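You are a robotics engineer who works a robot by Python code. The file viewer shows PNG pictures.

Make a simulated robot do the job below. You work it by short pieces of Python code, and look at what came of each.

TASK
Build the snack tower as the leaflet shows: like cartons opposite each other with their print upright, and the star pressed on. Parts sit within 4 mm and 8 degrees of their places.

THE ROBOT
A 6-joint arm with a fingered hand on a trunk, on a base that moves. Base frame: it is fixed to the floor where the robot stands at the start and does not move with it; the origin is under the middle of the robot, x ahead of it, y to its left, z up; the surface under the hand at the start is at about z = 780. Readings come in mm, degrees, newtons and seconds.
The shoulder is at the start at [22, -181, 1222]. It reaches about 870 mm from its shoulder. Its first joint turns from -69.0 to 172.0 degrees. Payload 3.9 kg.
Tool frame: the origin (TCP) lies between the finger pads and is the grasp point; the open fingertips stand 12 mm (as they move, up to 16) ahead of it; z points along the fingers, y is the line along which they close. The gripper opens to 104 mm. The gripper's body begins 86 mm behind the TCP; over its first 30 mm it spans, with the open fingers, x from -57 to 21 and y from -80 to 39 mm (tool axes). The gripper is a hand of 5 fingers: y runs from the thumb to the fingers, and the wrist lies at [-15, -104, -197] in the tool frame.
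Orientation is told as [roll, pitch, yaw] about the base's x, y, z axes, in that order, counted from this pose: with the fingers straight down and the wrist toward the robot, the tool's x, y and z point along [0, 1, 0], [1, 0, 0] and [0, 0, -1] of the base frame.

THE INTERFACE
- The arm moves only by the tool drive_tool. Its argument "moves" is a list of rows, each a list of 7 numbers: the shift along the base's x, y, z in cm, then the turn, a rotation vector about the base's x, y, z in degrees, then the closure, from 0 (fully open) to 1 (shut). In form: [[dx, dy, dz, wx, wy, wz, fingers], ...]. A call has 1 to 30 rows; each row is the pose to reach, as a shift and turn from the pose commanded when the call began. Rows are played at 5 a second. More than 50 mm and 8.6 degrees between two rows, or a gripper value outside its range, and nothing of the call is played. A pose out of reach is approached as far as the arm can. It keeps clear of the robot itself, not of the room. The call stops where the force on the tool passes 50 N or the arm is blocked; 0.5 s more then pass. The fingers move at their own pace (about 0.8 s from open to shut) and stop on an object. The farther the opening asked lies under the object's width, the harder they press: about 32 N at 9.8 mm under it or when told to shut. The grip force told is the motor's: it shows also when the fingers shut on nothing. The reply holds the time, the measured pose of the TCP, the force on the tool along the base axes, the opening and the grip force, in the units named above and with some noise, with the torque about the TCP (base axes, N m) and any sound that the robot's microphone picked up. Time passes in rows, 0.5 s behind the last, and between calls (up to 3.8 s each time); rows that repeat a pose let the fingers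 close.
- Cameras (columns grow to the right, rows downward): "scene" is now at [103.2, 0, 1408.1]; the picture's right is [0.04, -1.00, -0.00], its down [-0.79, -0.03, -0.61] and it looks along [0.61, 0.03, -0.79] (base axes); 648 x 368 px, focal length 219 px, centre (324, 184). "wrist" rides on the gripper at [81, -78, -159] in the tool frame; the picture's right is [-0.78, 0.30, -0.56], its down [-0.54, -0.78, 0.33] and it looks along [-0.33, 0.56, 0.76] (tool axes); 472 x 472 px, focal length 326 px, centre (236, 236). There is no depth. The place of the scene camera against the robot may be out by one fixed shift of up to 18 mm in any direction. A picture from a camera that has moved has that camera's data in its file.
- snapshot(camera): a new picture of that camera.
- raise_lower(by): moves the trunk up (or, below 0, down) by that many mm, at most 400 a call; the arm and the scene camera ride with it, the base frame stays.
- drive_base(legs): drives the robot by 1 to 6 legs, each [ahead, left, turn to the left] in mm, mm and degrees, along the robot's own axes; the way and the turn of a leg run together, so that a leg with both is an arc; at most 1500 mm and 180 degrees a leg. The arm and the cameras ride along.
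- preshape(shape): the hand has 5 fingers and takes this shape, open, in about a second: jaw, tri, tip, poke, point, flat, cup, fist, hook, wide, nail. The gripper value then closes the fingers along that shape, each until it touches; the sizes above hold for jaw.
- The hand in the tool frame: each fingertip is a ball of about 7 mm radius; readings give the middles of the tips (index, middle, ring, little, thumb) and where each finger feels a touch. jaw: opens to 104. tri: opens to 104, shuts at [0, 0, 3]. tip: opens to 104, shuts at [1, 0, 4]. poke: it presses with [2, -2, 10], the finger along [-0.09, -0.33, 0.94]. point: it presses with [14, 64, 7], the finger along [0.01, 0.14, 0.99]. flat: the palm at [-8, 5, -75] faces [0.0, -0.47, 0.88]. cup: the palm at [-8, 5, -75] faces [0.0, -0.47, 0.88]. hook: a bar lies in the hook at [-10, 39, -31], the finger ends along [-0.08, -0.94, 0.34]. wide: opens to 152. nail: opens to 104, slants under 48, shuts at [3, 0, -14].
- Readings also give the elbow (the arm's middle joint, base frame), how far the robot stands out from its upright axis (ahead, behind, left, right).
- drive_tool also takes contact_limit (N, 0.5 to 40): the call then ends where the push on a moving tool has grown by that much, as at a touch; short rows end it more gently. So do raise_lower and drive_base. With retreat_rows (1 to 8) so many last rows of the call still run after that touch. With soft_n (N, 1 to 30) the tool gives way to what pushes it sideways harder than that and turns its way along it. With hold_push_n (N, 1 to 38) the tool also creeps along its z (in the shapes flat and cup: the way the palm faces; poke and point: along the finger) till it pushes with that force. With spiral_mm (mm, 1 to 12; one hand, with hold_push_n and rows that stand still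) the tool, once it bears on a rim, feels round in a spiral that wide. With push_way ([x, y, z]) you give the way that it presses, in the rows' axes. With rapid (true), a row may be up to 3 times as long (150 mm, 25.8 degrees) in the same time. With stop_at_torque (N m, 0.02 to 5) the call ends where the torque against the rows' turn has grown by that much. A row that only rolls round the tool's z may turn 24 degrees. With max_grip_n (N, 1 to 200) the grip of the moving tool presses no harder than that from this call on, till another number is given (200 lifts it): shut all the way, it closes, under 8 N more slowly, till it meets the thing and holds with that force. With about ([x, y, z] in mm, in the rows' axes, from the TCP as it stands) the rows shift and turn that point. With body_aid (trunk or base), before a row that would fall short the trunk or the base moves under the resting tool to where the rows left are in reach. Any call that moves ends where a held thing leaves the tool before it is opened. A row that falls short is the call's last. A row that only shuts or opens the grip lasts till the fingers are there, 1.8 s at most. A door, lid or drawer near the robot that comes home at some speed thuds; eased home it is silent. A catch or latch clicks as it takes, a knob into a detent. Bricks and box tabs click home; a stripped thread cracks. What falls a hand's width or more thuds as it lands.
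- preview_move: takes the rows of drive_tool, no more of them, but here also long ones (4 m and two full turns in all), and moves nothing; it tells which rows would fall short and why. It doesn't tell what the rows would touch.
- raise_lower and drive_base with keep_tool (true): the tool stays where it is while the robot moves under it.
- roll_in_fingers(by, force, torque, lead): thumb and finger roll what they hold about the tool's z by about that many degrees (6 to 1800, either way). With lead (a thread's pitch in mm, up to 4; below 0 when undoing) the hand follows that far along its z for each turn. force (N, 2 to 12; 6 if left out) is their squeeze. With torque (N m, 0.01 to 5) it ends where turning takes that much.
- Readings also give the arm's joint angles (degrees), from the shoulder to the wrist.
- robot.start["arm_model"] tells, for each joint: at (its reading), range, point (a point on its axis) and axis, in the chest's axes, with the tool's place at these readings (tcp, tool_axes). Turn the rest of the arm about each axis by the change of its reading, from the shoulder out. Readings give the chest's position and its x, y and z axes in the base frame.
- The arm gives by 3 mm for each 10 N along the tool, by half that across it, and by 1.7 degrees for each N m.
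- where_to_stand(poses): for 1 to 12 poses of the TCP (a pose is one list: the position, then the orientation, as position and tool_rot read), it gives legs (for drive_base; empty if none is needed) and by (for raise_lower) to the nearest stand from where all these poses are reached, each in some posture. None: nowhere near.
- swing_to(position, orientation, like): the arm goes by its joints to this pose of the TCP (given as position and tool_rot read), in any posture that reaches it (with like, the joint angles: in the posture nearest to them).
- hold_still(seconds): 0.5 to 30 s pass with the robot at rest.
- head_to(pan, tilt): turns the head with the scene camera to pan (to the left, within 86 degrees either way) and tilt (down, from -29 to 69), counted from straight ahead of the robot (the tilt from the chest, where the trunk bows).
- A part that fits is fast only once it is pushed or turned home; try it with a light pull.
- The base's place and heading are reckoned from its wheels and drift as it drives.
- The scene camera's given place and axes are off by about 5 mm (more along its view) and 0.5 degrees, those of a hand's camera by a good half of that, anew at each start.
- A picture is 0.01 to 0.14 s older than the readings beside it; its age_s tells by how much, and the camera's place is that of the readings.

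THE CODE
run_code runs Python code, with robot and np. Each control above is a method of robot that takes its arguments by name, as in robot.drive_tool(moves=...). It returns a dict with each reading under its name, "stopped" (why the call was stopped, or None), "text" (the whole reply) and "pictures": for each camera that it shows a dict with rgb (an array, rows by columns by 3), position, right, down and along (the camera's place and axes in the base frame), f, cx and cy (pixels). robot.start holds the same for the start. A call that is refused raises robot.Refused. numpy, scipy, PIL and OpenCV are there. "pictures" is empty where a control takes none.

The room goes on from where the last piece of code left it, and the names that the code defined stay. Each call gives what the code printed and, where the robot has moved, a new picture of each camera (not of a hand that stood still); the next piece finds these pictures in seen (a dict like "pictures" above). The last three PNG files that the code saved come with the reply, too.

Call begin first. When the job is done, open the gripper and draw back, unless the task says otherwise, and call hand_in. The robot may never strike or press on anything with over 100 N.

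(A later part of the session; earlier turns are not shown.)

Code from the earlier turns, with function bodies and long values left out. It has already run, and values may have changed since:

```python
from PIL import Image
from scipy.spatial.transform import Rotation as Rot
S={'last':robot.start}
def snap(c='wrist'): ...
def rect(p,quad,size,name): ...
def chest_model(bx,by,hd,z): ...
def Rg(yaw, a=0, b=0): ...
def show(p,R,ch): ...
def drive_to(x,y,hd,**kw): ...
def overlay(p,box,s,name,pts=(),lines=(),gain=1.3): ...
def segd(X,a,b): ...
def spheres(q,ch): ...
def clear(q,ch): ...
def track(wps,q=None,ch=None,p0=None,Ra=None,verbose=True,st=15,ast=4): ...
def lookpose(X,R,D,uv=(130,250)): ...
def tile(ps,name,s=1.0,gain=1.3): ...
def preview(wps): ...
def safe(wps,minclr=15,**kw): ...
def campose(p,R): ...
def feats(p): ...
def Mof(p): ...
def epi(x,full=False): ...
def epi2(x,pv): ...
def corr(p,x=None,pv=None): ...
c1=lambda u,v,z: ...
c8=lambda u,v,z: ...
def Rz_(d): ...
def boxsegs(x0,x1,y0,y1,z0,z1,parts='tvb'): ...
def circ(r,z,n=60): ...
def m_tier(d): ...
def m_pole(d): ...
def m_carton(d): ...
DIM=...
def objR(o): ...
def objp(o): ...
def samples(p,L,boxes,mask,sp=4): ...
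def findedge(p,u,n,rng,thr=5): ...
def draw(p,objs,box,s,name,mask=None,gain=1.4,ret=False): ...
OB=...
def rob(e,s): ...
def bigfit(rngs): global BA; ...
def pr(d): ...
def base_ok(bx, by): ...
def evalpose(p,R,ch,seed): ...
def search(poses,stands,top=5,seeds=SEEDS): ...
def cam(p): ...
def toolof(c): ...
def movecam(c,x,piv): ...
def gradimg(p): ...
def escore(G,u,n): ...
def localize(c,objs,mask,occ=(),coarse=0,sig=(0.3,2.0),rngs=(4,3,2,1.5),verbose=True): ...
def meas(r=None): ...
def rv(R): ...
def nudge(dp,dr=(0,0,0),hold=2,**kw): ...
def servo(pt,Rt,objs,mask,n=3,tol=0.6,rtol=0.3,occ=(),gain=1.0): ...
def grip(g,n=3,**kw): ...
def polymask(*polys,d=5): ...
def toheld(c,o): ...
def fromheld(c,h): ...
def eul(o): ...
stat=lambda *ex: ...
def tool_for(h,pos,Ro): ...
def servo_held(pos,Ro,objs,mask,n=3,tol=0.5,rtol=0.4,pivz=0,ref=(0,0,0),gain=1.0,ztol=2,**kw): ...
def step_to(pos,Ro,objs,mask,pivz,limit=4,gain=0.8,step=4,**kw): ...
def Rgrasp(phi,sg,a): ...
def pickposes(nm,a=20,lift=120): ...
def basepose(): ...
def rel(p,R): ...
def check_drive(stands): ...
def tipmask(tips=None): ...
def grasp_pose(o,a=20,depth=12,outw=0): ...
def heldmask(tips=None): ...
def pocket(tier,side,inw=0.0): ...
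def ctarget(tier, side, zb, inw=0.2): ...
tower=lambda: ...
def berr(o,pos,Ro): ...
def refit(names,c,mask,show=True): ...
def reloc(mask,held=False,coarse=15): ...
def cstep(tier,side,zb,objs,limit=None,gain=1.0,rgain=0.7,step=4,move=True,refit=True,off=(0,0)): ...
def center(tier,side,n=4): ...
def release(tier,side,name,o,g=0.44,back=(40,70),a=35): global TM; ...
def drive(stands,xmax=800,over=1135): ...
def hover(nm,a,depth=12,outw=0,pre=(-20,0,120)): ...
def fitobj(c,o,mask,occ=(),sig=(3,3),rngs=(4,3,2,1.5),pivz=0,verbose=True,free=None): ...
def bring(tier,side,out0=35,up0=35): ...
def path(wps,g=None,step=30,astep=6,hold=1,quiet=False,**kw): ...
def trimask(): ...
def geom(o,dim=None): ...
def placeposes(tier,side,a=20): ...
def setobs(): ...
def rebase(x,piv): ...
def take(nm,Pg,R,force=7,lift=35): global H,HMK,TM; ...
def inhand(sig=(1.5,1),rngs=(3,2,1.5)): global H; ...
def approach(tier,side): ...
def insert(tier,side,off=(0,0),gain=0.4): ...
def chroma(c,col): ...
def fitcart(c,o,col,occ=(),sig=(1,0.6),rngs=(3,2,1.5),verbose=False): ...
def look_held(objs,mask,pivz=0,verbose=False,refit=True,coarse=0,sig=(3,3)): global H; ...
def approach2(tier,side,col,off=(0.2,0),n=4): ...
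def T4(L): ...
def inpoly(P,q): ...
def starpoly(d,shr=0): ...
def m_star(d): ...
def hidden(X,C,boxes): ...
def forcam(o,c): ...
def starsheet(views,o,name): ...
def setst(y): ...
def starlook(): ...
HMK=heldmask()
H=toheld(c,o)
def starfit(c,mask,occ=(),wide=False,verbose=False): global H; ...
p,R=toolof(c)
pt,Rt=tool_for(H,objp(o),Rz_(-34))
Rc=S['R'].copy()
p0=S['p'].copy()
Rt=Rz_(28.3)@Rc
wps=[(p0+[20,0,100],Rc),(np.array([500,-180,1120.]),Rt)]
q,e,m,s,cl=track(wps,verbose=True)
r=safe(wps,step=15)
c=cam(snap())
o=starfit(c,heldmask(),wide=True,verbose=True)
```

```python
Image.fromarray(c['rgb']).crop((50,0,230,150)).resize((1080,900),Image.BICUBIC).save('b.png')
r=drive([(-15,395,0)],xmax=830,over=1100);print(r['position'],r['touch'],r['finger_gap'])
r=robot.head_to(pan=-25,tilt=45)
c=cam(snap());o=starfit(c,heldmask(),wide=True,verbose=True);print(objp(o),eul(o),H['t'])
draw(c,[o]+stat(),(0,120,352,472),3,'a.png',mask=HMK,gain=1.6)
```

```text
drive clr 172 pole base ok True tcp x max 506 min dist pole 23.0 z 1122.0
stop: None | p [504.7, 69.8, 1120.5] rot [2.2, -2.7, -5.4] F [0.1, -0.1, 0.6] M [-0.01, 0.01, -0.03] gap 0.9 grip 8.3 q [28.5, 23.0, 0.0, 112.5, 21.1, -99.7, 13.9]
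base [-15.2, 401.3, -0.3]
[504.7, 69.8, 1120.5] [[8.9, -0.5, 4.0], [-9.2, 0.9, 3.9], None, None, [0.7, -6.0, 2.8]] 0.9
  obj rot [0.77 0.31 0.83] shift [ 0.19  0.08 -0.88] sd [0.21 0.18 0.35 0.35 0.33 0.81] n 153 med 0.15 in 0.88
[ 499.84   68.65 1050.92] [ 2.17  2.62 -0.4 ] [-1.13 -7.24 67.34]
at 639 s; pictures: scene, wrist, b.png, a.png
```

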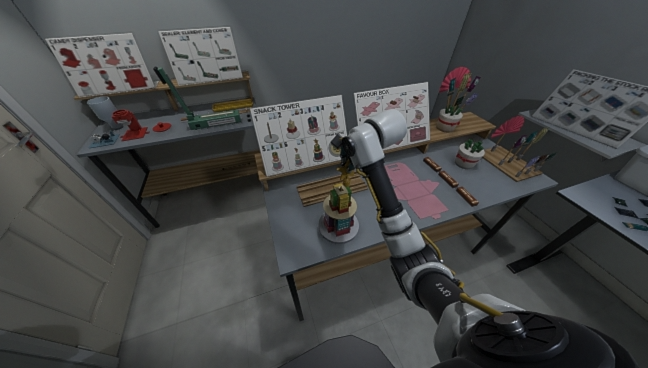

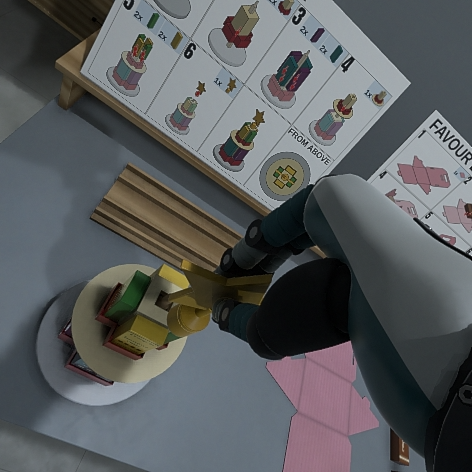

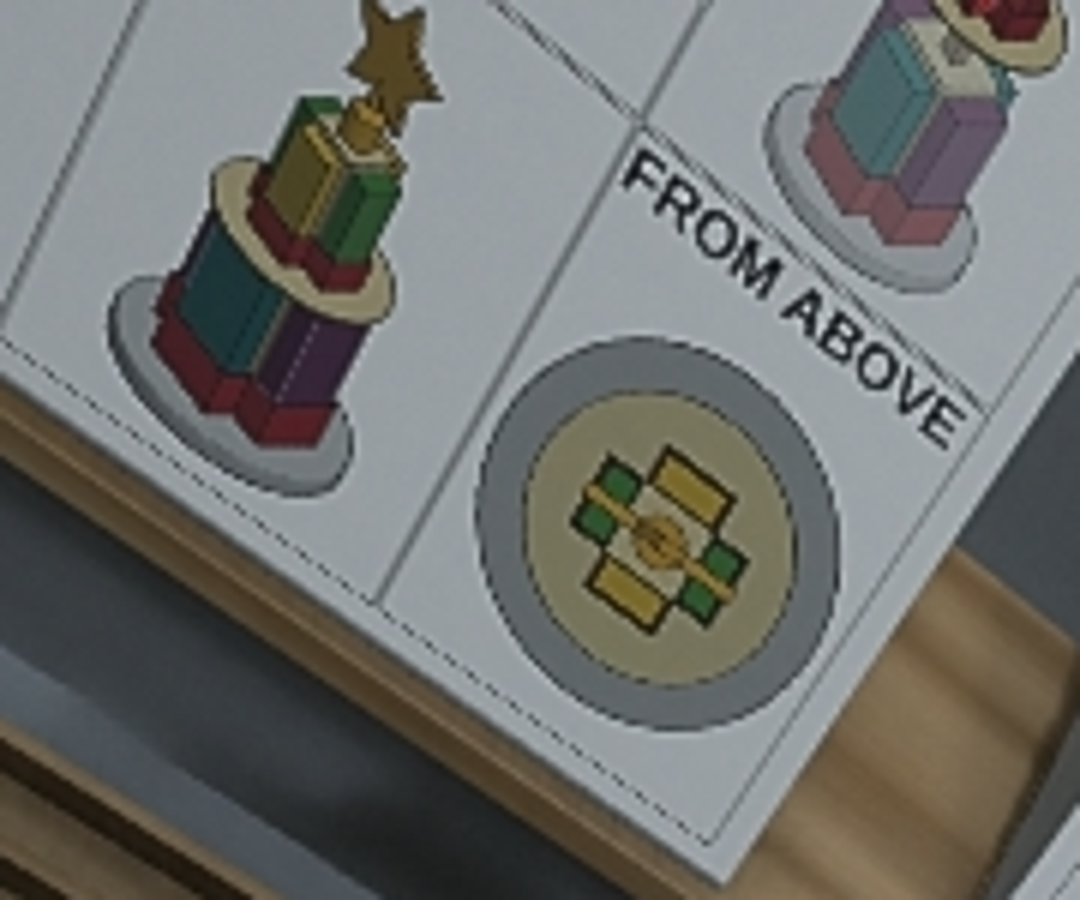

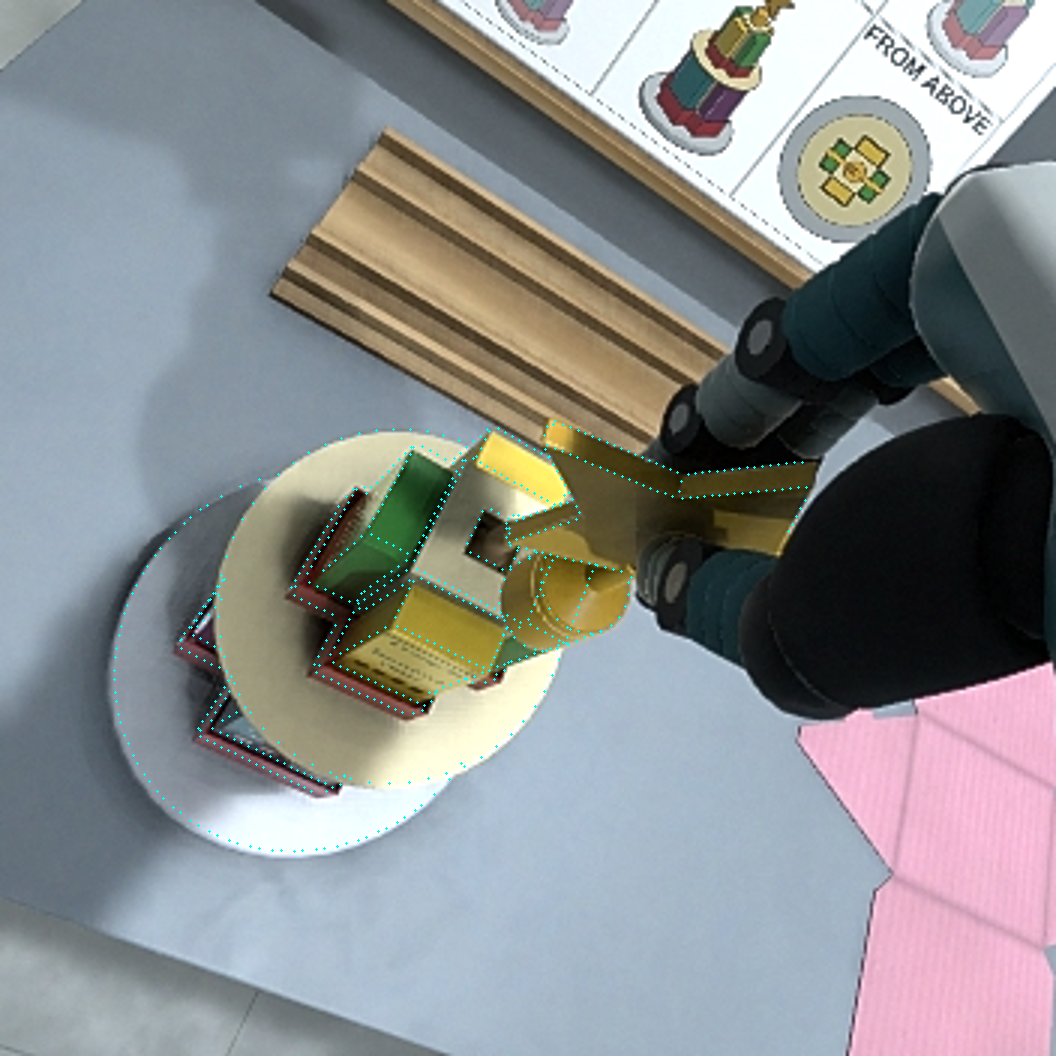

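```python
HMK=heldmask()
c=reloc(HMK,True,coarse=15)
print({k:(objp(v).round(1),round(float(v['yaw']),1)) for k,v in OB.items()})
print(DIM['pole'],DIM['small'])
r=nudge([5,-35,-10],step=6)
c=cam(snap());c,x,piv=localize(c,stat(),HMK,occ=[fromheld(c,H)]);o=starfit(c,HMK,wide=True,verbose=True);print(objp(o),eul(o),H['t'])
draw(c,[o]+stat(),(80,230,220,370),7,'a.png',mask=HMK,gain=1.6)
```

```text
loc rot [-0.05 -0.1  -0.55] shift [ 1.85 -0.09 -1.21] n 428 med 0.22 in 0.81
  loc rot [-0.05 -0.09 -0.02] shift [ 0.05 -0.01 -1.13] n 430 med 0.22 in 0.8
{'big': (array([526.7,  71.7, 797. ]), -7.6), 'pole': (array([527.3,  71.3, 781.2]), -5.2), 'cF': (array([485.9,  77.8, 905.6]), -6.0), 'cL': (array([531.4, 112.8, 904.9]), -98.4), 'cR': (array([520. ,  31.8, 903.5]), 82.3), 'cB': (array([567. ,  66.9, 905.2]), 172.0), 'small': (array([527.4,  71.1, 914. ]), -5.0), 'sF': (array([500.9,  73.5, 995.5]), -4.7), 'sL': (array([530.4,  97.8, 996.3]), -95.3), 'sR': (array([524.3,  44. , 994.7]), 85.5), 'sB': (array([554.9,  68.7, 995.3]), 175.2)}
{'s': np.float64(13.30080683419719), 'H': np.float64(213.72026686493584), 'Ht': np.float64(235.13862786132535), 'r': np.float64(3.273492223477776), 'R': np.float64(83.91350119852969), 't': np.float64(14.39010829874405)} {'w': np.float64(38.00184296083606), 'h': np.float64(86.38881712189614), 'hole': np.float64(14.826932039146417), 'pw': np.float64(36.752674698588315), 'pd': np.float64(37.583257677519946), 'ph': np.float64(25.30871279361916), 'R': np.float64(63.45691238689125), 't': 2}
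stop: None | p [509.2, 34.2, 1110.3] rot [2.3, -2.4, -5.4] F [0.0, 0.4, -1.3] M [0.01, -0.02, -0.01] gap 0.9 grip 8.0 q [27.1, 29.7, 0.0, 109.0, 27.2, -94.4, 14.7]
  loc rot [ 0.02 -0.07  0.  ] shift [-0.73  0.01 -1.79] n 485 med 0.24 in 0.79
  obj rot [ 0.02 -0.01 -0.  ] shift [ 0.14 -0.13 -0.24] sd [0.2  0.17 0.34 0.36 0.34 0.81] n 154 med 0.14 in 0.9
[ 504.45   34.62 1040.26] [ 2.11  2.5  -0.39] [-1.24 -7.08 67.59]
at 641 s; pictures: scene, wrist, a.png
```

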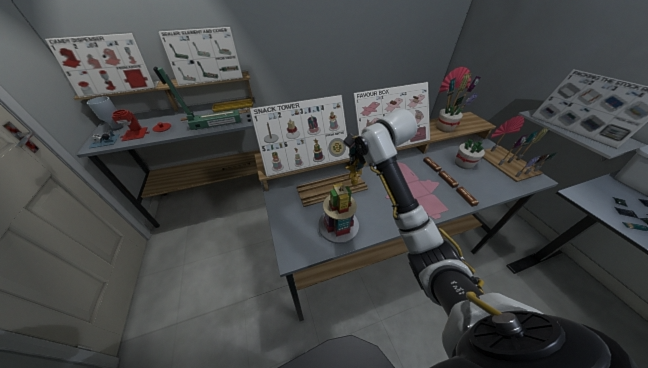

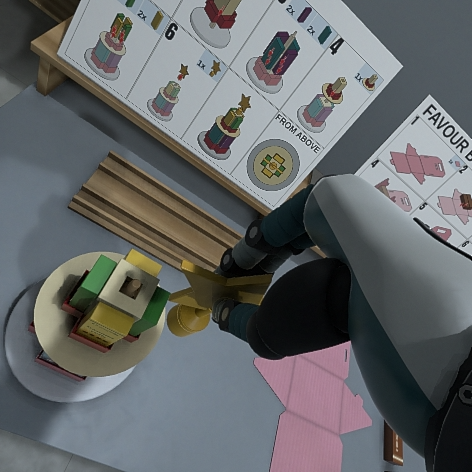

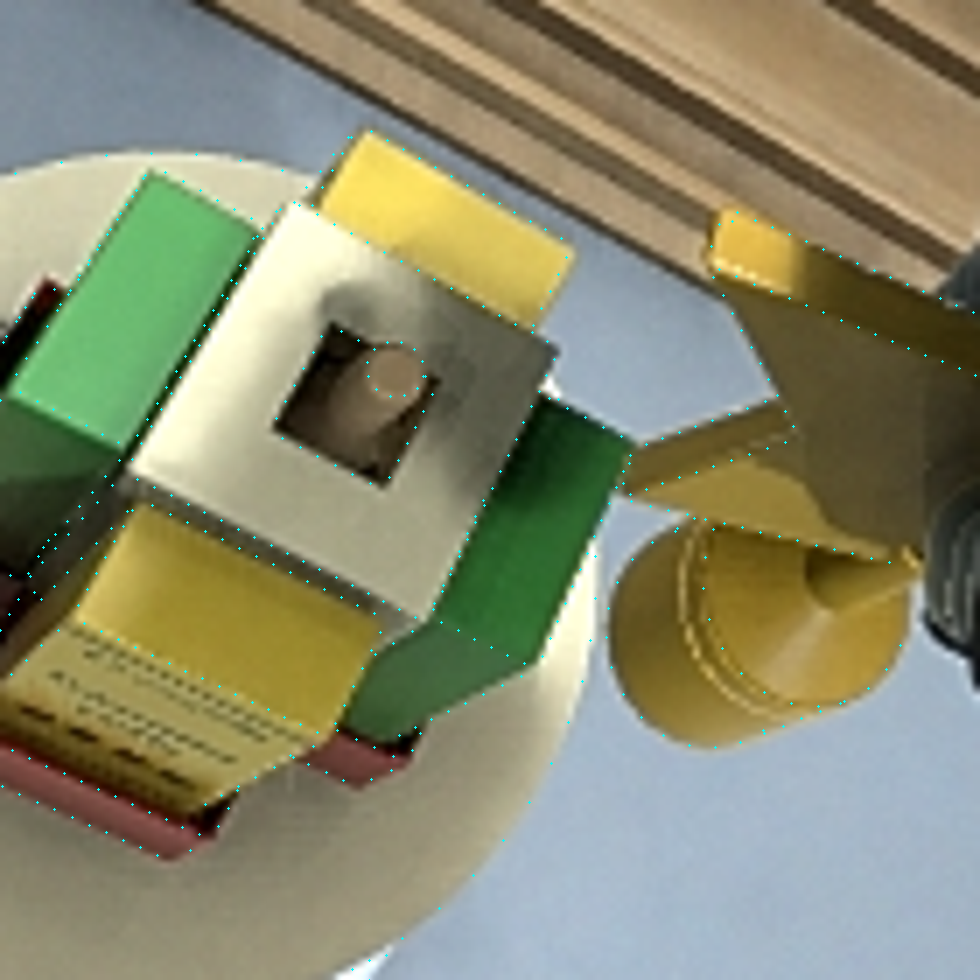

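```python
def slook(verbose=False,wide=True):
    global H
    c=cam(snap());M=heldmask()
    c,x,piv=localize(c,stat(),M,occ=[fromheld(c,H)],verbose=verbose)
    o=fitobj(c,forcam(fromheld(c,H),c),M,occ=(),sig=(5,5,5,3,3,0.7),pivz=60,rngs=(7,5,4,3,2,1.5) if wide else (4,3,2,1.5),verbose=verbose);H=toheld(c,o)
    return c,o,x
PEG=np.array([OB['pole']['x'],OB['pole']['y'],781.2+DIM['pole']['Ht']]);RS=Rz_(-5.0)
def sgo(z,gain=0.8,rg=0.7,limit=2,step=3,off=(0,0),look=None):
    c,o,x=look or slook()
    pos=np.array([PEG[0]+off[0],PEG[1]+off[1],z]);p,R=toolof(c)
    dr=rv(RS@objR(o).T)*rg;Rn=Rot.from_rotvec(np.radians(dr)).as_matrix()@R
    e=pos-objp(o);tgt=objp(o)+e*[gain,gain,1]
    d=tgt-Rn@H['t']-p
    print('at',objp(o),'err',e[:2],'eul',eul(o),end=' ')
    r=nudge(d,dr,step=step,contact_limit=limit,quiet=True,hold=3);print('->',(r['stopped'] or '')[:30],'F',r.get('mean force',r['contact_force']))
    return r
r=sgo(1036,gain=1,rg=1,step=5,limit=3)
for i in range(3): r=sgo(1028)
c,o,x=slook(True);print(objp(o)-PEG,eul(o))
draw(c,[o]+stat(),(120,240,260,380),7,'a.png',mask=HMK,gain=1.6)
```

```text
at [ 504.48   34.6  1040.23] err [22.86 36.68] eul [ 2.12  2.5  -0.37] ->  F [-0.21, -0.02, -0.08]
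at [ 526.72   68.79 1035.  ] err [0.63 2.49] eul [-0.16 -0.21 -5.21] ->  F [-0.21, 0.13, -0.19]
at [ 528.1    71.71 1027.8 ] err [-0.76 -0.42] eul [ 0.01 -0.01 -5.23] ->  F [0.01, -0.37, -0.11]
at [ 527.85   72.06 1028.91] err [-0.51 -0.78] eul [-0.09 -0.05 -5.4 ] ->  F [-0.41, 0.18, -0.23]
  loc rot [ 0.07 -0.07  0.01] shift [-1.15 -1.47 -0.97] n 508 med 0.21 in 0.83
  obj rot [ 0.   -0.01  0.02] shift [-0.01  0.02  0.03] sd [0.22 0.16 0.38 0.26 0.28 0.53] n 156 med 0.17 in 0.89
[-0.3   0.46 12.7 ] [-0.06  0.   -4.83]
at 647 s; pictures: scene, wrist, a.png
```

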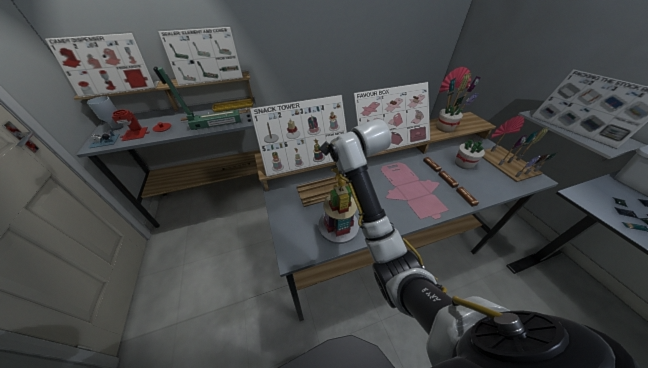

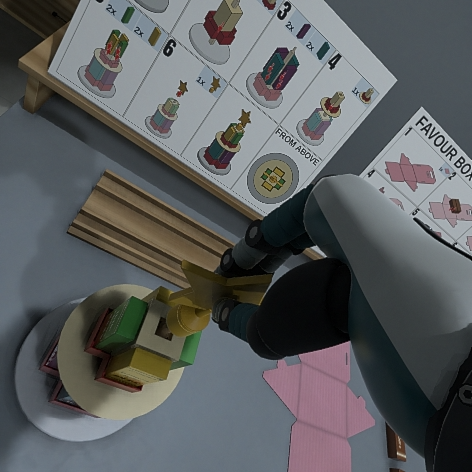

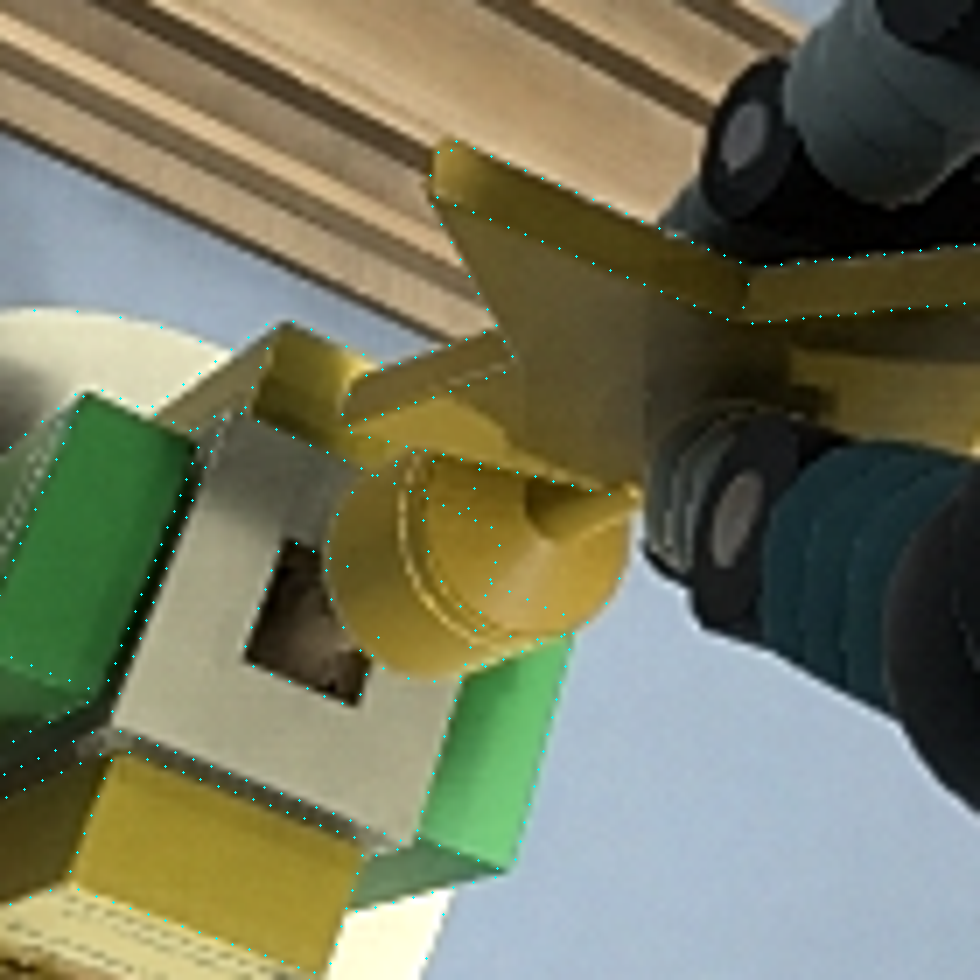

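```python
for z in [1023,1020,1018,1016,1014,1012]:
    r=sgo(z,gain=0.7,rg=0.5,step=2)
    if r['stopped'] or r.get('mean force',r['contact_force'])[2]>0.9:break
c,o,x=slook(True);print(objp(o)-PEG,eul(o),H['t']);print(r['text'])
draw(c,[o]+stat(),(120,240,260,380),7,'a.png',mask=HMK,gain=1.6)
```

```text
at [ 527.06   71.71 1029.04] err [ 0.28 -0.42] eul [-0.08 -0.01 -4.83] ->  F [0.02, 0.06, 0.19]
at [ 529.04   71.05 1022.06] err [-1.7   0.24] eul [ 1.14 -1.43 -5.85] ->  F [0.19, 0.12, -0.19]
at [ 527.67   73.34 1019.93] err [-0.33 -2.05] eul [ 0.95 -0.78 -4.51] ->  F [0.04, -0.28, -0.46]
at [ 528.38   71.97 1018.43] err [-1.04 -0.68] eul [ 0.76 -0.53 -4.53] ->  F [0.05, 0.16, 0.02]
at [ 527.37   71.71 1016.13] err [-0.03 -0.42] eul [ 0.32 -0.3  -4.62] ->  F [-0.07, 0.35, 0.01]
at [ 527.1    71.33 1013.29] err [ 0.25 -0.05] eul [-0.14 -0.01 -4.78] ->  F [0.24, 0.5, 0.03]
  loc rot [ 0.09 -0.05 -0.02] shift [-0.18 -1.47 -0.77] n 529 med 0.23 in 0.8
  obj rot [ 0.13  0.29 -3.63] shift [0.08 0.25 0.08] sd [0.23 0.16 0.45 0.29 0.32 0.6 ] n 147 med 0.23 in 0.79
[-0.36 -0.02 -2.81] [-0.    0.34 -8.94] [ 0.87 -6.11 66.81]
t: 654.7
position: [529.2, 72.6, 1082.2]
tool_rot: [-1.1, -3.7, -9.7]
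contact_force: [0.0, -0.4, 0.6]
mean force: [0.24, 0.5, 0.03]
moment: [0.0, 0.05, 0.03]
finger_gap: 1.3
grip_force: 8.0
shape: tri
fingertips: [[9.1, 4.0, 4.9], [-8.8, 7.3, 3.7], [-25.7, -4.1, -65.1], [-36.9, -6.2, -70.7], [1.1, -10.8, 2.4]]
touch: [[9.4, 0.2, 4.2], [-9.3, 0.0, 3.8], -, -, [1.2, -5.6, 2.4]]
joint angles: [28.4, 14.4, 0.0, 105.1, 6.8, -93.2, 10.1]
elbow: [173.5, 133.3, 1081.5]
joints allow a turn about the tool's z of: [90.0, -90.0]
trunk travel left (down, up): [-452.0, 5.0]
robot x, y, heading: [-15.2, 401.2, -0.3]
stands out: [590.0, 299.0, 290.0, 387.0]
chest position: [-45.2, 393.1, 1349.0]
chest axes: [[1.0, 0.0012, -0.0014], [-0.0012, 1.0, 0.0026], [0.0014, -0.0026, 1.0]]
head pan, tilt: [-25.1, 44.9]
at 655 s; pictures: scene, wrist, a.png
```

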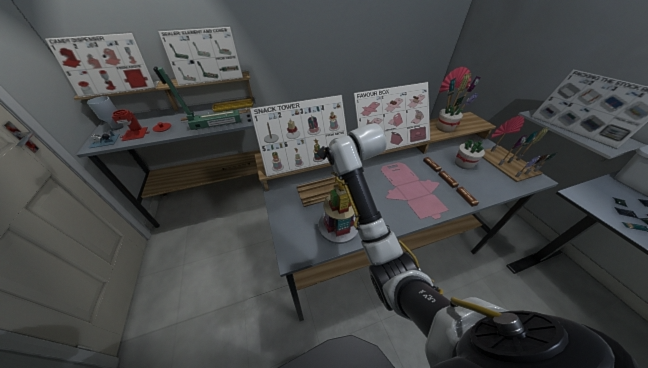

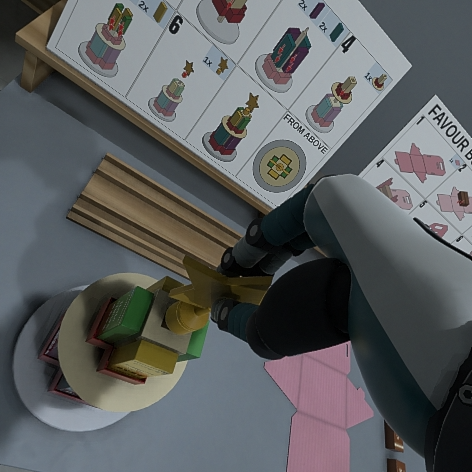

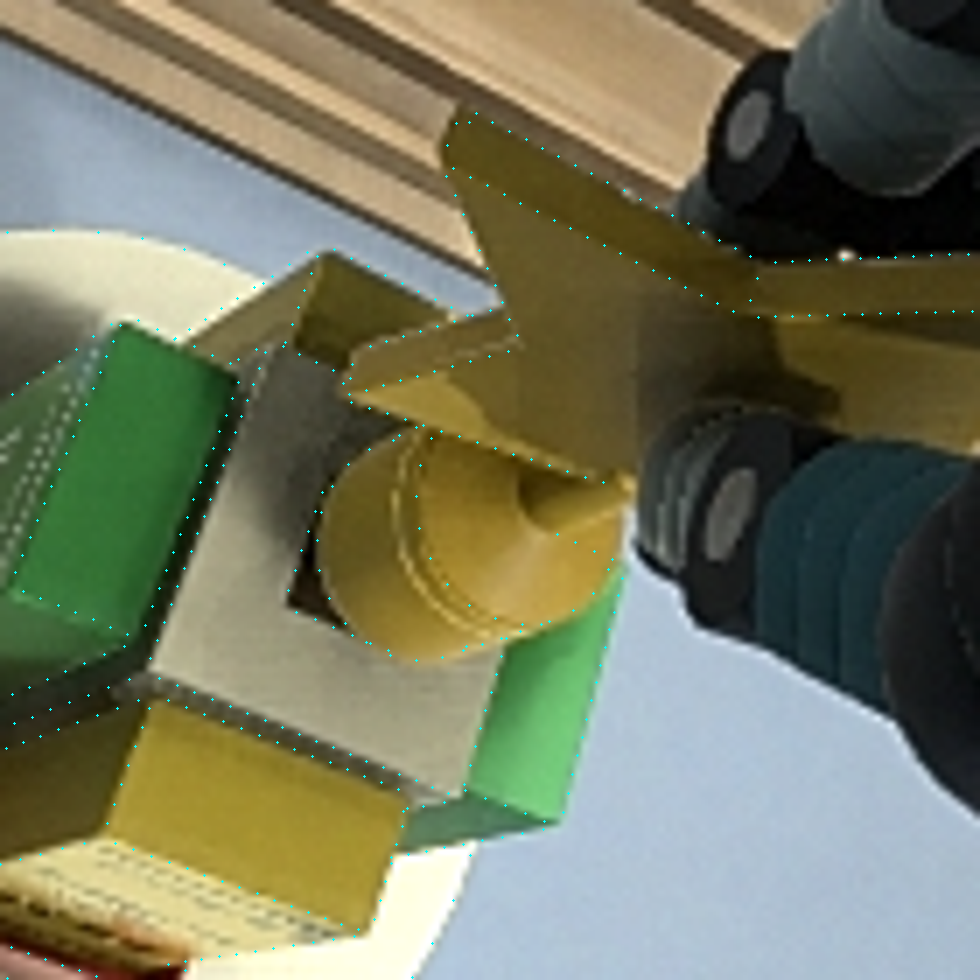

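```python
for z in [1011.5,1010,1008,1006,1004,1002,1000.5,999.5]:
    r=sgo(z,gain=0.6,rg=0.5,step=2,limit=2.5)
    if r['stopped'] or r.get('mean force',r['contact_force'])[2]>1.2:break
c,o,x=slook(True);print(objp(o)-PEG,eul(o),H['t']);print(r['text'])
draw(c,[o]+stat(),(120,240,260,380),7,'a.png',mask=HMK,gain=1.6)
```

```text
at [ 526.94   71.33 1013.64] err [ 0.41 -0.04] eul [-0.03  0.32 -9.01] ->  F [0.07, 0.19, 0.02]
at [ 526.77   71.35 1010.89] err [ 0.58 -0.06] eul [ 0.09  0.36 -7.05] ->  F [0.04, 0.5, -0.31]
at [ 526.86   71.29 1010.18] err [ 0.48 -0.  ] eul [ 0.27  0.49 -4.28] ->  F [-0.18, 0.23, -0.17]
at [ 526.84   71.15 1008.18] err [0.5  0.14] eul [ 0.68 -0.09 -4.12] ->  F [0.02, 0.08, -0.42]
at [ 526.96   70.97 1006.03] err [0.38 0.32] eul [-0.56  0.25 -4.06] ->  F [-0.02, 0.43, -0.29]
at [ 526.93   70.85 1003.67] err [0.41 0.44] eul [-0.57  0.1  -4.03] ->  F [-0.19, 0.37, 0.03]
at [ 526.61   71.19 1002.12] err [0.73 0.1 ] eul [-0.05  0.52 -5.94] ->  F [-0.37, 0.0, 1.39]
  loc rot [-0.04 -0.09  0.03] shift [ 1.12 -1.93 -0.92] n 541 med 0.21 in 0.81
  obj rot [-0.41  0.35  0.04] shift [-0.04 -0.05  0.16] sd [0.22 0.16 0.41 0.29 0.31 0.59] n 153 med 0.23 in 0.8
[ -0.62   0.04 -14.49] [-0.51  0.4  -5.48] [ 0.09 -7.69 65.77]
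t: 662.5
position: [529.7, 72.9, 1070.0]
tool_rot: [-0.9, -4.8, -7.9]
contact_force: [-0.5, 0.6, 1.1]
mean force: [-0.37, 0.0, 1.39]
moment: [-0.01, -0.02, 0.01]
finger_gap: 1.7
grip_force: 7.7
shape: tri
fingertips: [[7.7, 5.1, 4.7], [-6.9, 5.2, 4.6], [-25.7, -4.1, -65.1], [-36.9, -6.2, -70.7], [0.4, -11.5, 2.5]]
touch: [[7.9, -0.4, 4.9], [-8.9, 1.2, 2.6], -, -, [1.2, -5.7, 2.8]]
joint angles: [26.2, 15.1, 0.0, 105.2, 8.3, -89.8, 9.3]
elbow: [162.2, 126.2, 1074.0]
joints allow a turn about the tool's z of: [100.0, -90.0]
trunk travel left (down, up): [-452.0, 5.0]
robot x, y, heading: [-15.2, 401.2, -0.3]
stands out: [590.0, 299.0, 290.0, 386.0]
chest position: [-45.8, 392.4, 1348.7]
chest axes: [[1.0, 0.0012, -0.001], [-0.0012, 1.0, 0.0025], [0.001, -0.0025, 1.0]]
head pan, tilt: [-25.1, 44.9]
at 663 s; pictures: scene, wrist, a.png
```

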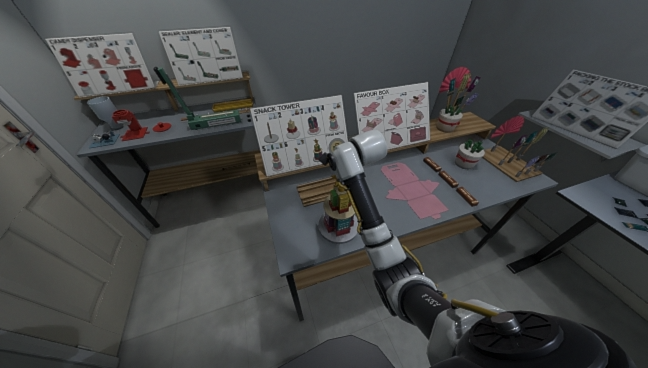

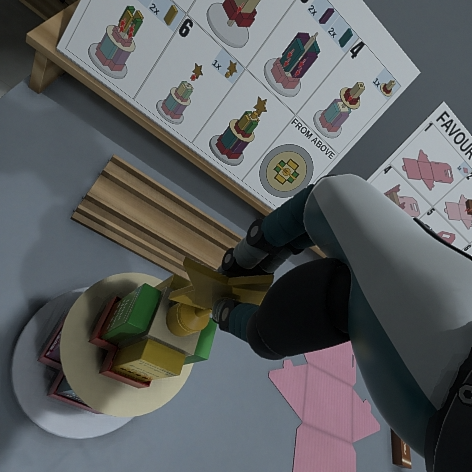

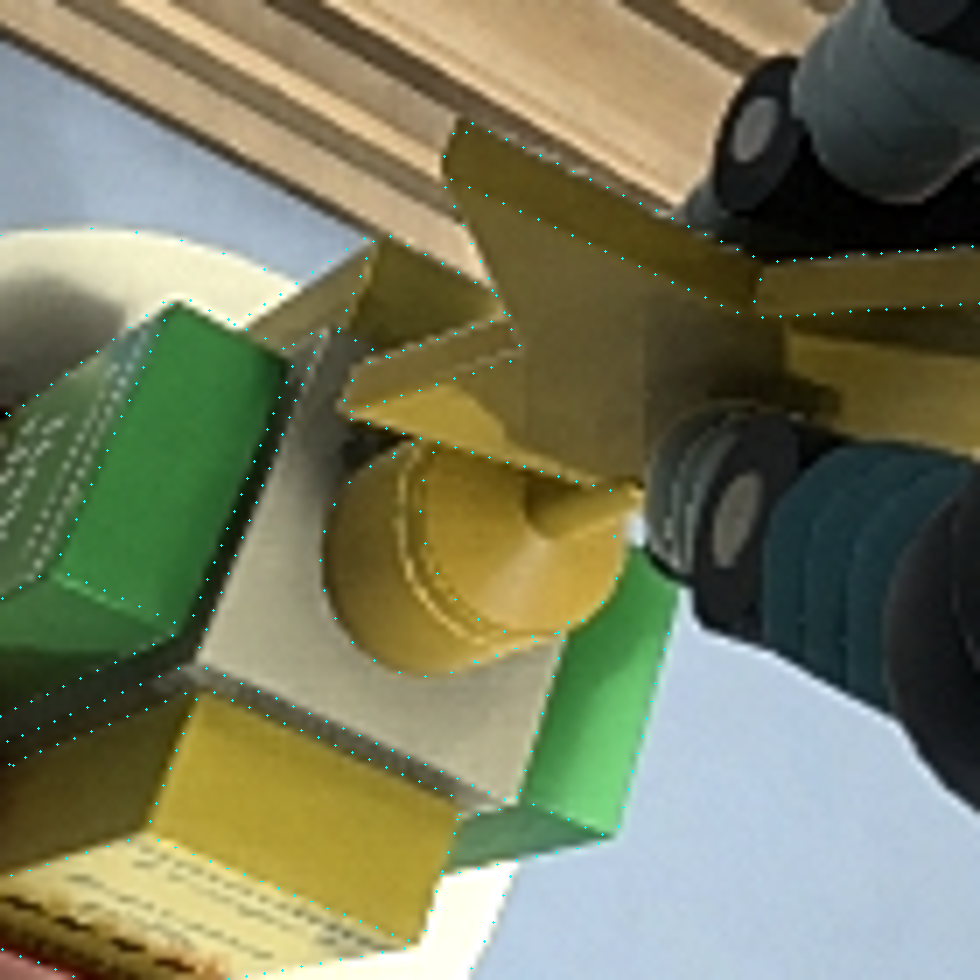

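```python
def snd(r): return [l for l in r['text'].split('\n') if any(k in l.lower() for k in('sound','click','hear','thud','crack'))]
for i in range(5):
    r=nudge([0,0,-1],step=1,hold=3,quiet=True)
    c,o,x=slook();F=r['mean force']
    print(r['position'],r['stopped'],'F',F,snd(r),objp(o)-PEG,eul(o),H['t'])
    if F[2]>10 or np.hypot(F[0],F[1])>2 or snd(r):break
print(r['text'])
draw(c,[o]+stat(),(120,240,260,380),7,'a.png',mask=HMK,gain=1.6)
```

```text
[529.5, 72.6, 1070.2] None F [-1.36, 0.45, 4.19] ['heard: snap'] [ -0.62  -0.02 -14.29] [-0.07  0.26 -5.62] [ 0.48 -7.64 65.7 ]
t: 663.4
position: [529.5, 72.6, 1070.2]
tool_rot: [-1.0, -5.0, -8.0]
contact_force: [-2.1, -0.8, 4.1]
mean force: [-1.36, 0.45, 4.19]
moment: [-0.01, 0.02, 0.02]
finger_gap: 1.4
grip_force: 8.0
shape: tri
fingertips: [[7.7, 5.1, 4.7], [-9.0, 5.6, 4.3], [-25.7, -4.1, -65.1], [-36.9, -6.2, -70.7], [0.4, -11.5, 2.5]]
touch: [[9.4, 0.0, 4.2], [-9.0, 1.3, 3.3], -, -, [0.6, -5.7, 2.4]]
joint angles: [26.2, 15.2, 0.0, 105.2, 8.4, -89.7, 9.3]
elbow: [162.2, 126.2, 1074.0]
joints allow a turn about the tool's z of: [100.0, -90.0]
trunk travel left (down, up): [-452.0, 5.0]
robot x, y, heading: [-15.2, 401.2, -0.3]
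stands out: [590.0, 299.0, 290.0, 387.0]
chest position: [-46.5, 394.2, 1348.2]
chest axes: [[1.0, 0.0012, -0.0006], [-0.0012, 1.0, 0.0023], [0.0006, -0.0023, 1.0]]
head pan, tilt: [-25.1, 44.9]
heard: snap
at 663 s; pictures: scene, wrist, a.png
```

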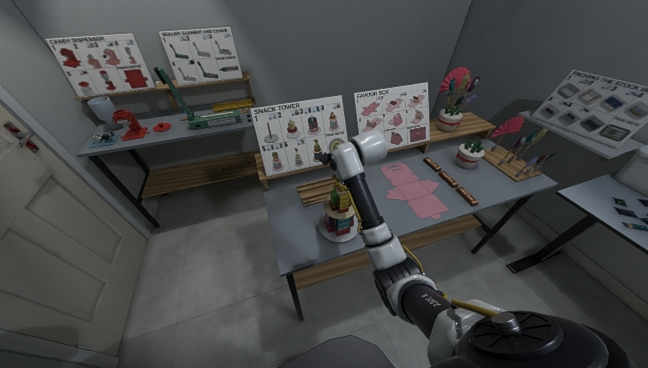

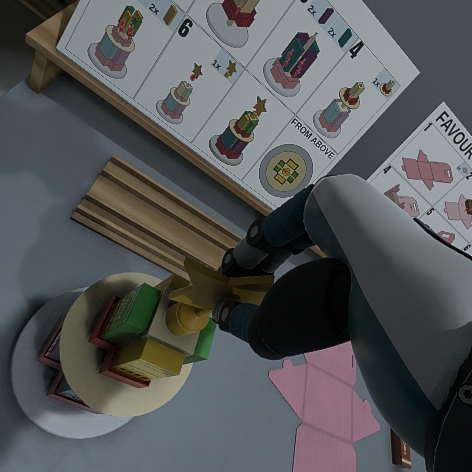

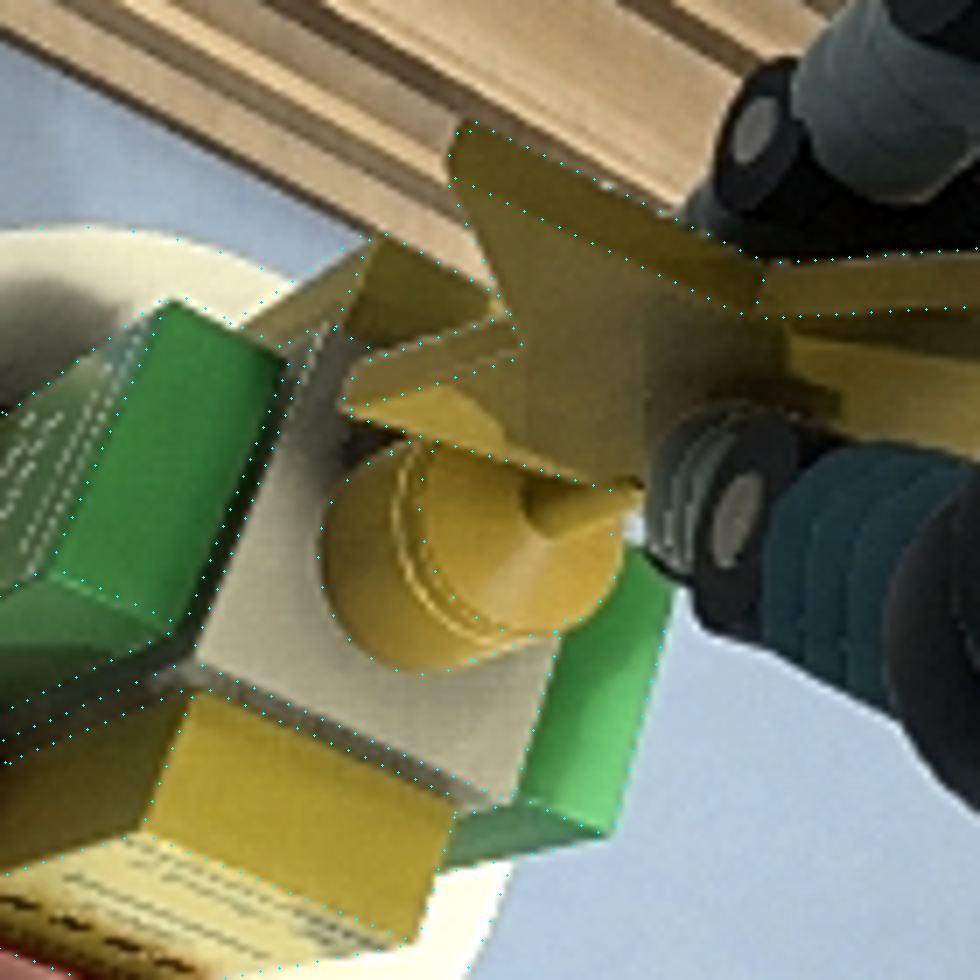

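```python
for i in range(7):
    r=nudge([-0.1,0,0.5 if i else 0.8],step=1,hold=4,quiet=True)
    c,o,x=slook();F=r['mean force']
    print(r['position'],r['stopped'],'F',F,snd(r),objp(o)-PEG,eul(o),H['t'])
    if F[2]<-1.1 or np.hypot(F[0],F[1])>2 or snd(r):break
```

```text
[529.4, 72.7, 1070.3] None F [-0.93, 0.09, 3.71] [] [ -0.67  -0.01 -14.13] [-0.09  0.26 -5.65] [ 0.43 -7.63 65.68]
[529.6, 72.6, 1071.2] None F [-0.89, 0.65, 2.98] [] [ -0.72   0.16 -13.62] [-0.11  0.19 -5.55] [ 0.23 -7.54 65.65]
[529.6, 72.6, 1071.2] None F [-0.9, 0.51, 2.59] [] [ -0.73   0.19 -13.58] [-0.11  0.17 -5.53] [ 0.24 -7.54 65.6 ]
[529.6, 72.7, 1071.2] None F [-0.85, 0.45, 1.91] [] [ -0.75   0.26 -13.45] [-0.07  0.22 -5.27] [ 0.2  -7.51 65.52]
[529.7, 72.8, 1071.5] None F [-0.76, -0.32, 0.76] [] [ -0.9    0.31 -13.11] [-0.16  0.17 -5.45] [ 0.13 -7.67 65.5 ]
[529.5, 72.7, 1071.6] None F [-0.28, 0.03, -0.29] [] [ -0.9    0.45 -12.94] [-0.13  0.11 -5.43] [ 0.32 -7.55 65.52]
[529.4, 74.0, 1071.2] None F [-1.15, -0.14, -1.8] [] [ -0.96   0.69 -12.73] [-0.09  0.03 -5.39] [ 0.58 -7.94 65.38]
at 671 s; pictures: scene, wrist
```

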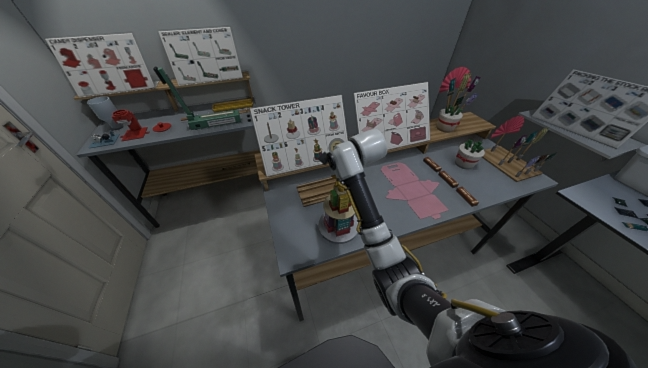

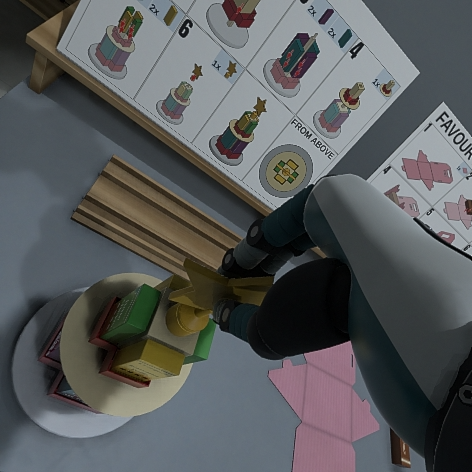

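```python
for d in [(-0.4,0,-2),(0,0,-1.5),(0,0,-1),(0,0,-0.7)]:
    r=nudge(d,step=1,hold=4,quiet=True)
    c,o,x=slook();F=r['mean force']
    print(r['position'],r['stopped'],'F',F,snd(r),objp(o)-PEG,eul(o),H['t'])
    if F[2]>7 or np.hypot(F[0],F[1])>2:break
for i in range(6):
    F=S['last']['mean force']
    if abs(F[2])<1.2 and np.hypot(F[0],F[1])<0.9:break
    r=nudge([0.3*F[0],0.3*F[1],0.35*F[2]],step=1,hold=4,quiet=True);print(r['position'],r['mean force'],snd(r))
for g in [0.96,0.92,0.86,0.78,0.68]:
    r=grip(g,2);print(g,r['finger_gap'],r['touch'],r['contact_force'],snd(r))
c=cam(snap());c,x,piv=localize(c,stat(),trimask() ,occ=[o]);o=fitobj(c,forcam(o,c),trimask(),sig=(3,2),pivz=60);print(objp(o)-PEG,eul(o));STARF=o
draw(c,[o]+stat(),(120,240,260,380),7,'a.png',mask=trimask(),gain=1.6)
```

```text
[529.0, 73.5, 1071.0] None F [-0.08, 1.49, 2.72] [] [ -0.78   0.3  -13.33] [-0.02  0.11 -5.38] [ 0.56 -7.67 65.38]
[529.0, 73.5, 1071.0] None F [-0.16, 1.65, 3.0] [] [ -0.82   0.28 -13.24] [-0.07  0.15 -5.53] [ 0.49 -7.74 65.36]
[529.0, 73.5, 1070.6] None F [-0.31, 2.41, 5.41] [] [ -0.78   0.22 -13.45] [ 0.05  0.27 -5.53] [ 0.47 -7.87 65.14]
[528.3, 73.2, 1070.1] [0.75, -0.1, 2.56] []
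[528.3, 73.2, 1070.1] [1.21, -0.89, 2.44] []
[528.6, 73.2, 1070.4] [-0.32, -0.6, 0.53] []
0.96 2.6 [[7.8, -0.1, 3.9], None, None, None, None] [0.4, 0.4, 0.1] []
Traceback (most recent call last):
  File "code141", line 11, in <module>
    r=grip(g,2);print(g,r['finger_gap'],r['touch'],r['contact_force'],snd(r))
                                        ~^^^^^^^^^
KeyError: 'touch'
at 681 s; pictures: scene, wrist
```

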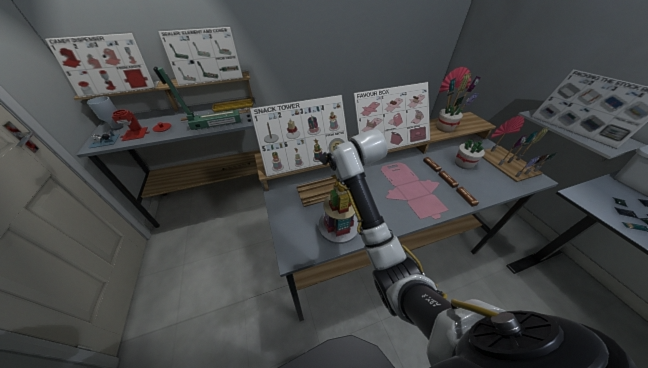

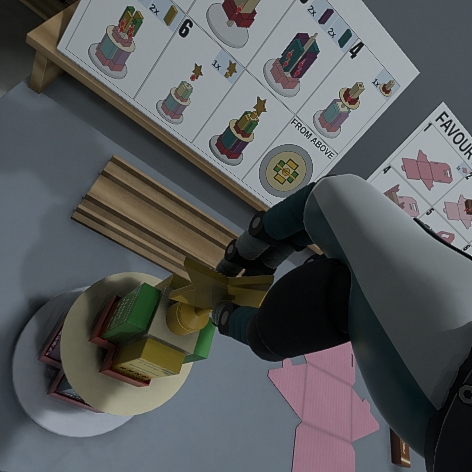

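```python
for g in [0.84,0.74,0.62]:
    r=grip(g,2);print(g,r['finger_gap'],r.get('touch'),r['contact_force'],snd(r))
print(r['fingertips'])
TM=trimask()
c=cam(snap());c,x,piv=localize(c,stat(),TM,occ=[o]);o=fitobj(c,forcam(o,c),TM,sig=(3,2),pivz=60);print(objp(o)-PEG,eul(o));STARF=o
draw(c,[o]+stat(),(120,240,300,380),6,'a.png',mask=TM,gain=1.6)
r=safe([(S['p']+[0,0,70],S['R'])],step=6,contact_limit=2.5);print(r['stopped'],r.get('touch'),snd(r))
```

```text
0.84 14.0 None [-0.1, -0.4, 0.6] []
0.74 23.5 None [0.6, 0.6, -0.2] []
0.62 38.3 None [0.4, -0.5, -0.5] []
[[8.6, 26.8, 4.2], [-7.8, 25.8, 3.9], [-24.7, -6.8, -56.1], [-37.4, -7.4, -62.1], [-0.9, -28.3, 3.0]]
  loc rot [ 0.06 -0.07 -0.17] shift [ 0.31 -1.85 -0.99] n 532 med 0.21 in 0.81
  obj rot [-0.05 -0.2  -0.25] shift [-0.13  0.36  0.14] sd [0.2  0.21 0.37 0.42 0.45 0.92] n 147 med 0.3 in 0.71
[ -0.71   0.54 -13.31] [ 0.02  0.07 -5.78]
stop: None | p [530.1, 74.0, 1141.0] rot [-0.9, -4.8, -8.0] F [-0.1, -0.6, -0.1] M [0.02, -0.01, -0.04] gap 38.3 grip 0.1 q [34.8, 15.5, 0.0, 107.8, 9.3, -100.9, 8.9]
None None []
at 687 s; pictures: scene, wrist, a.png
```

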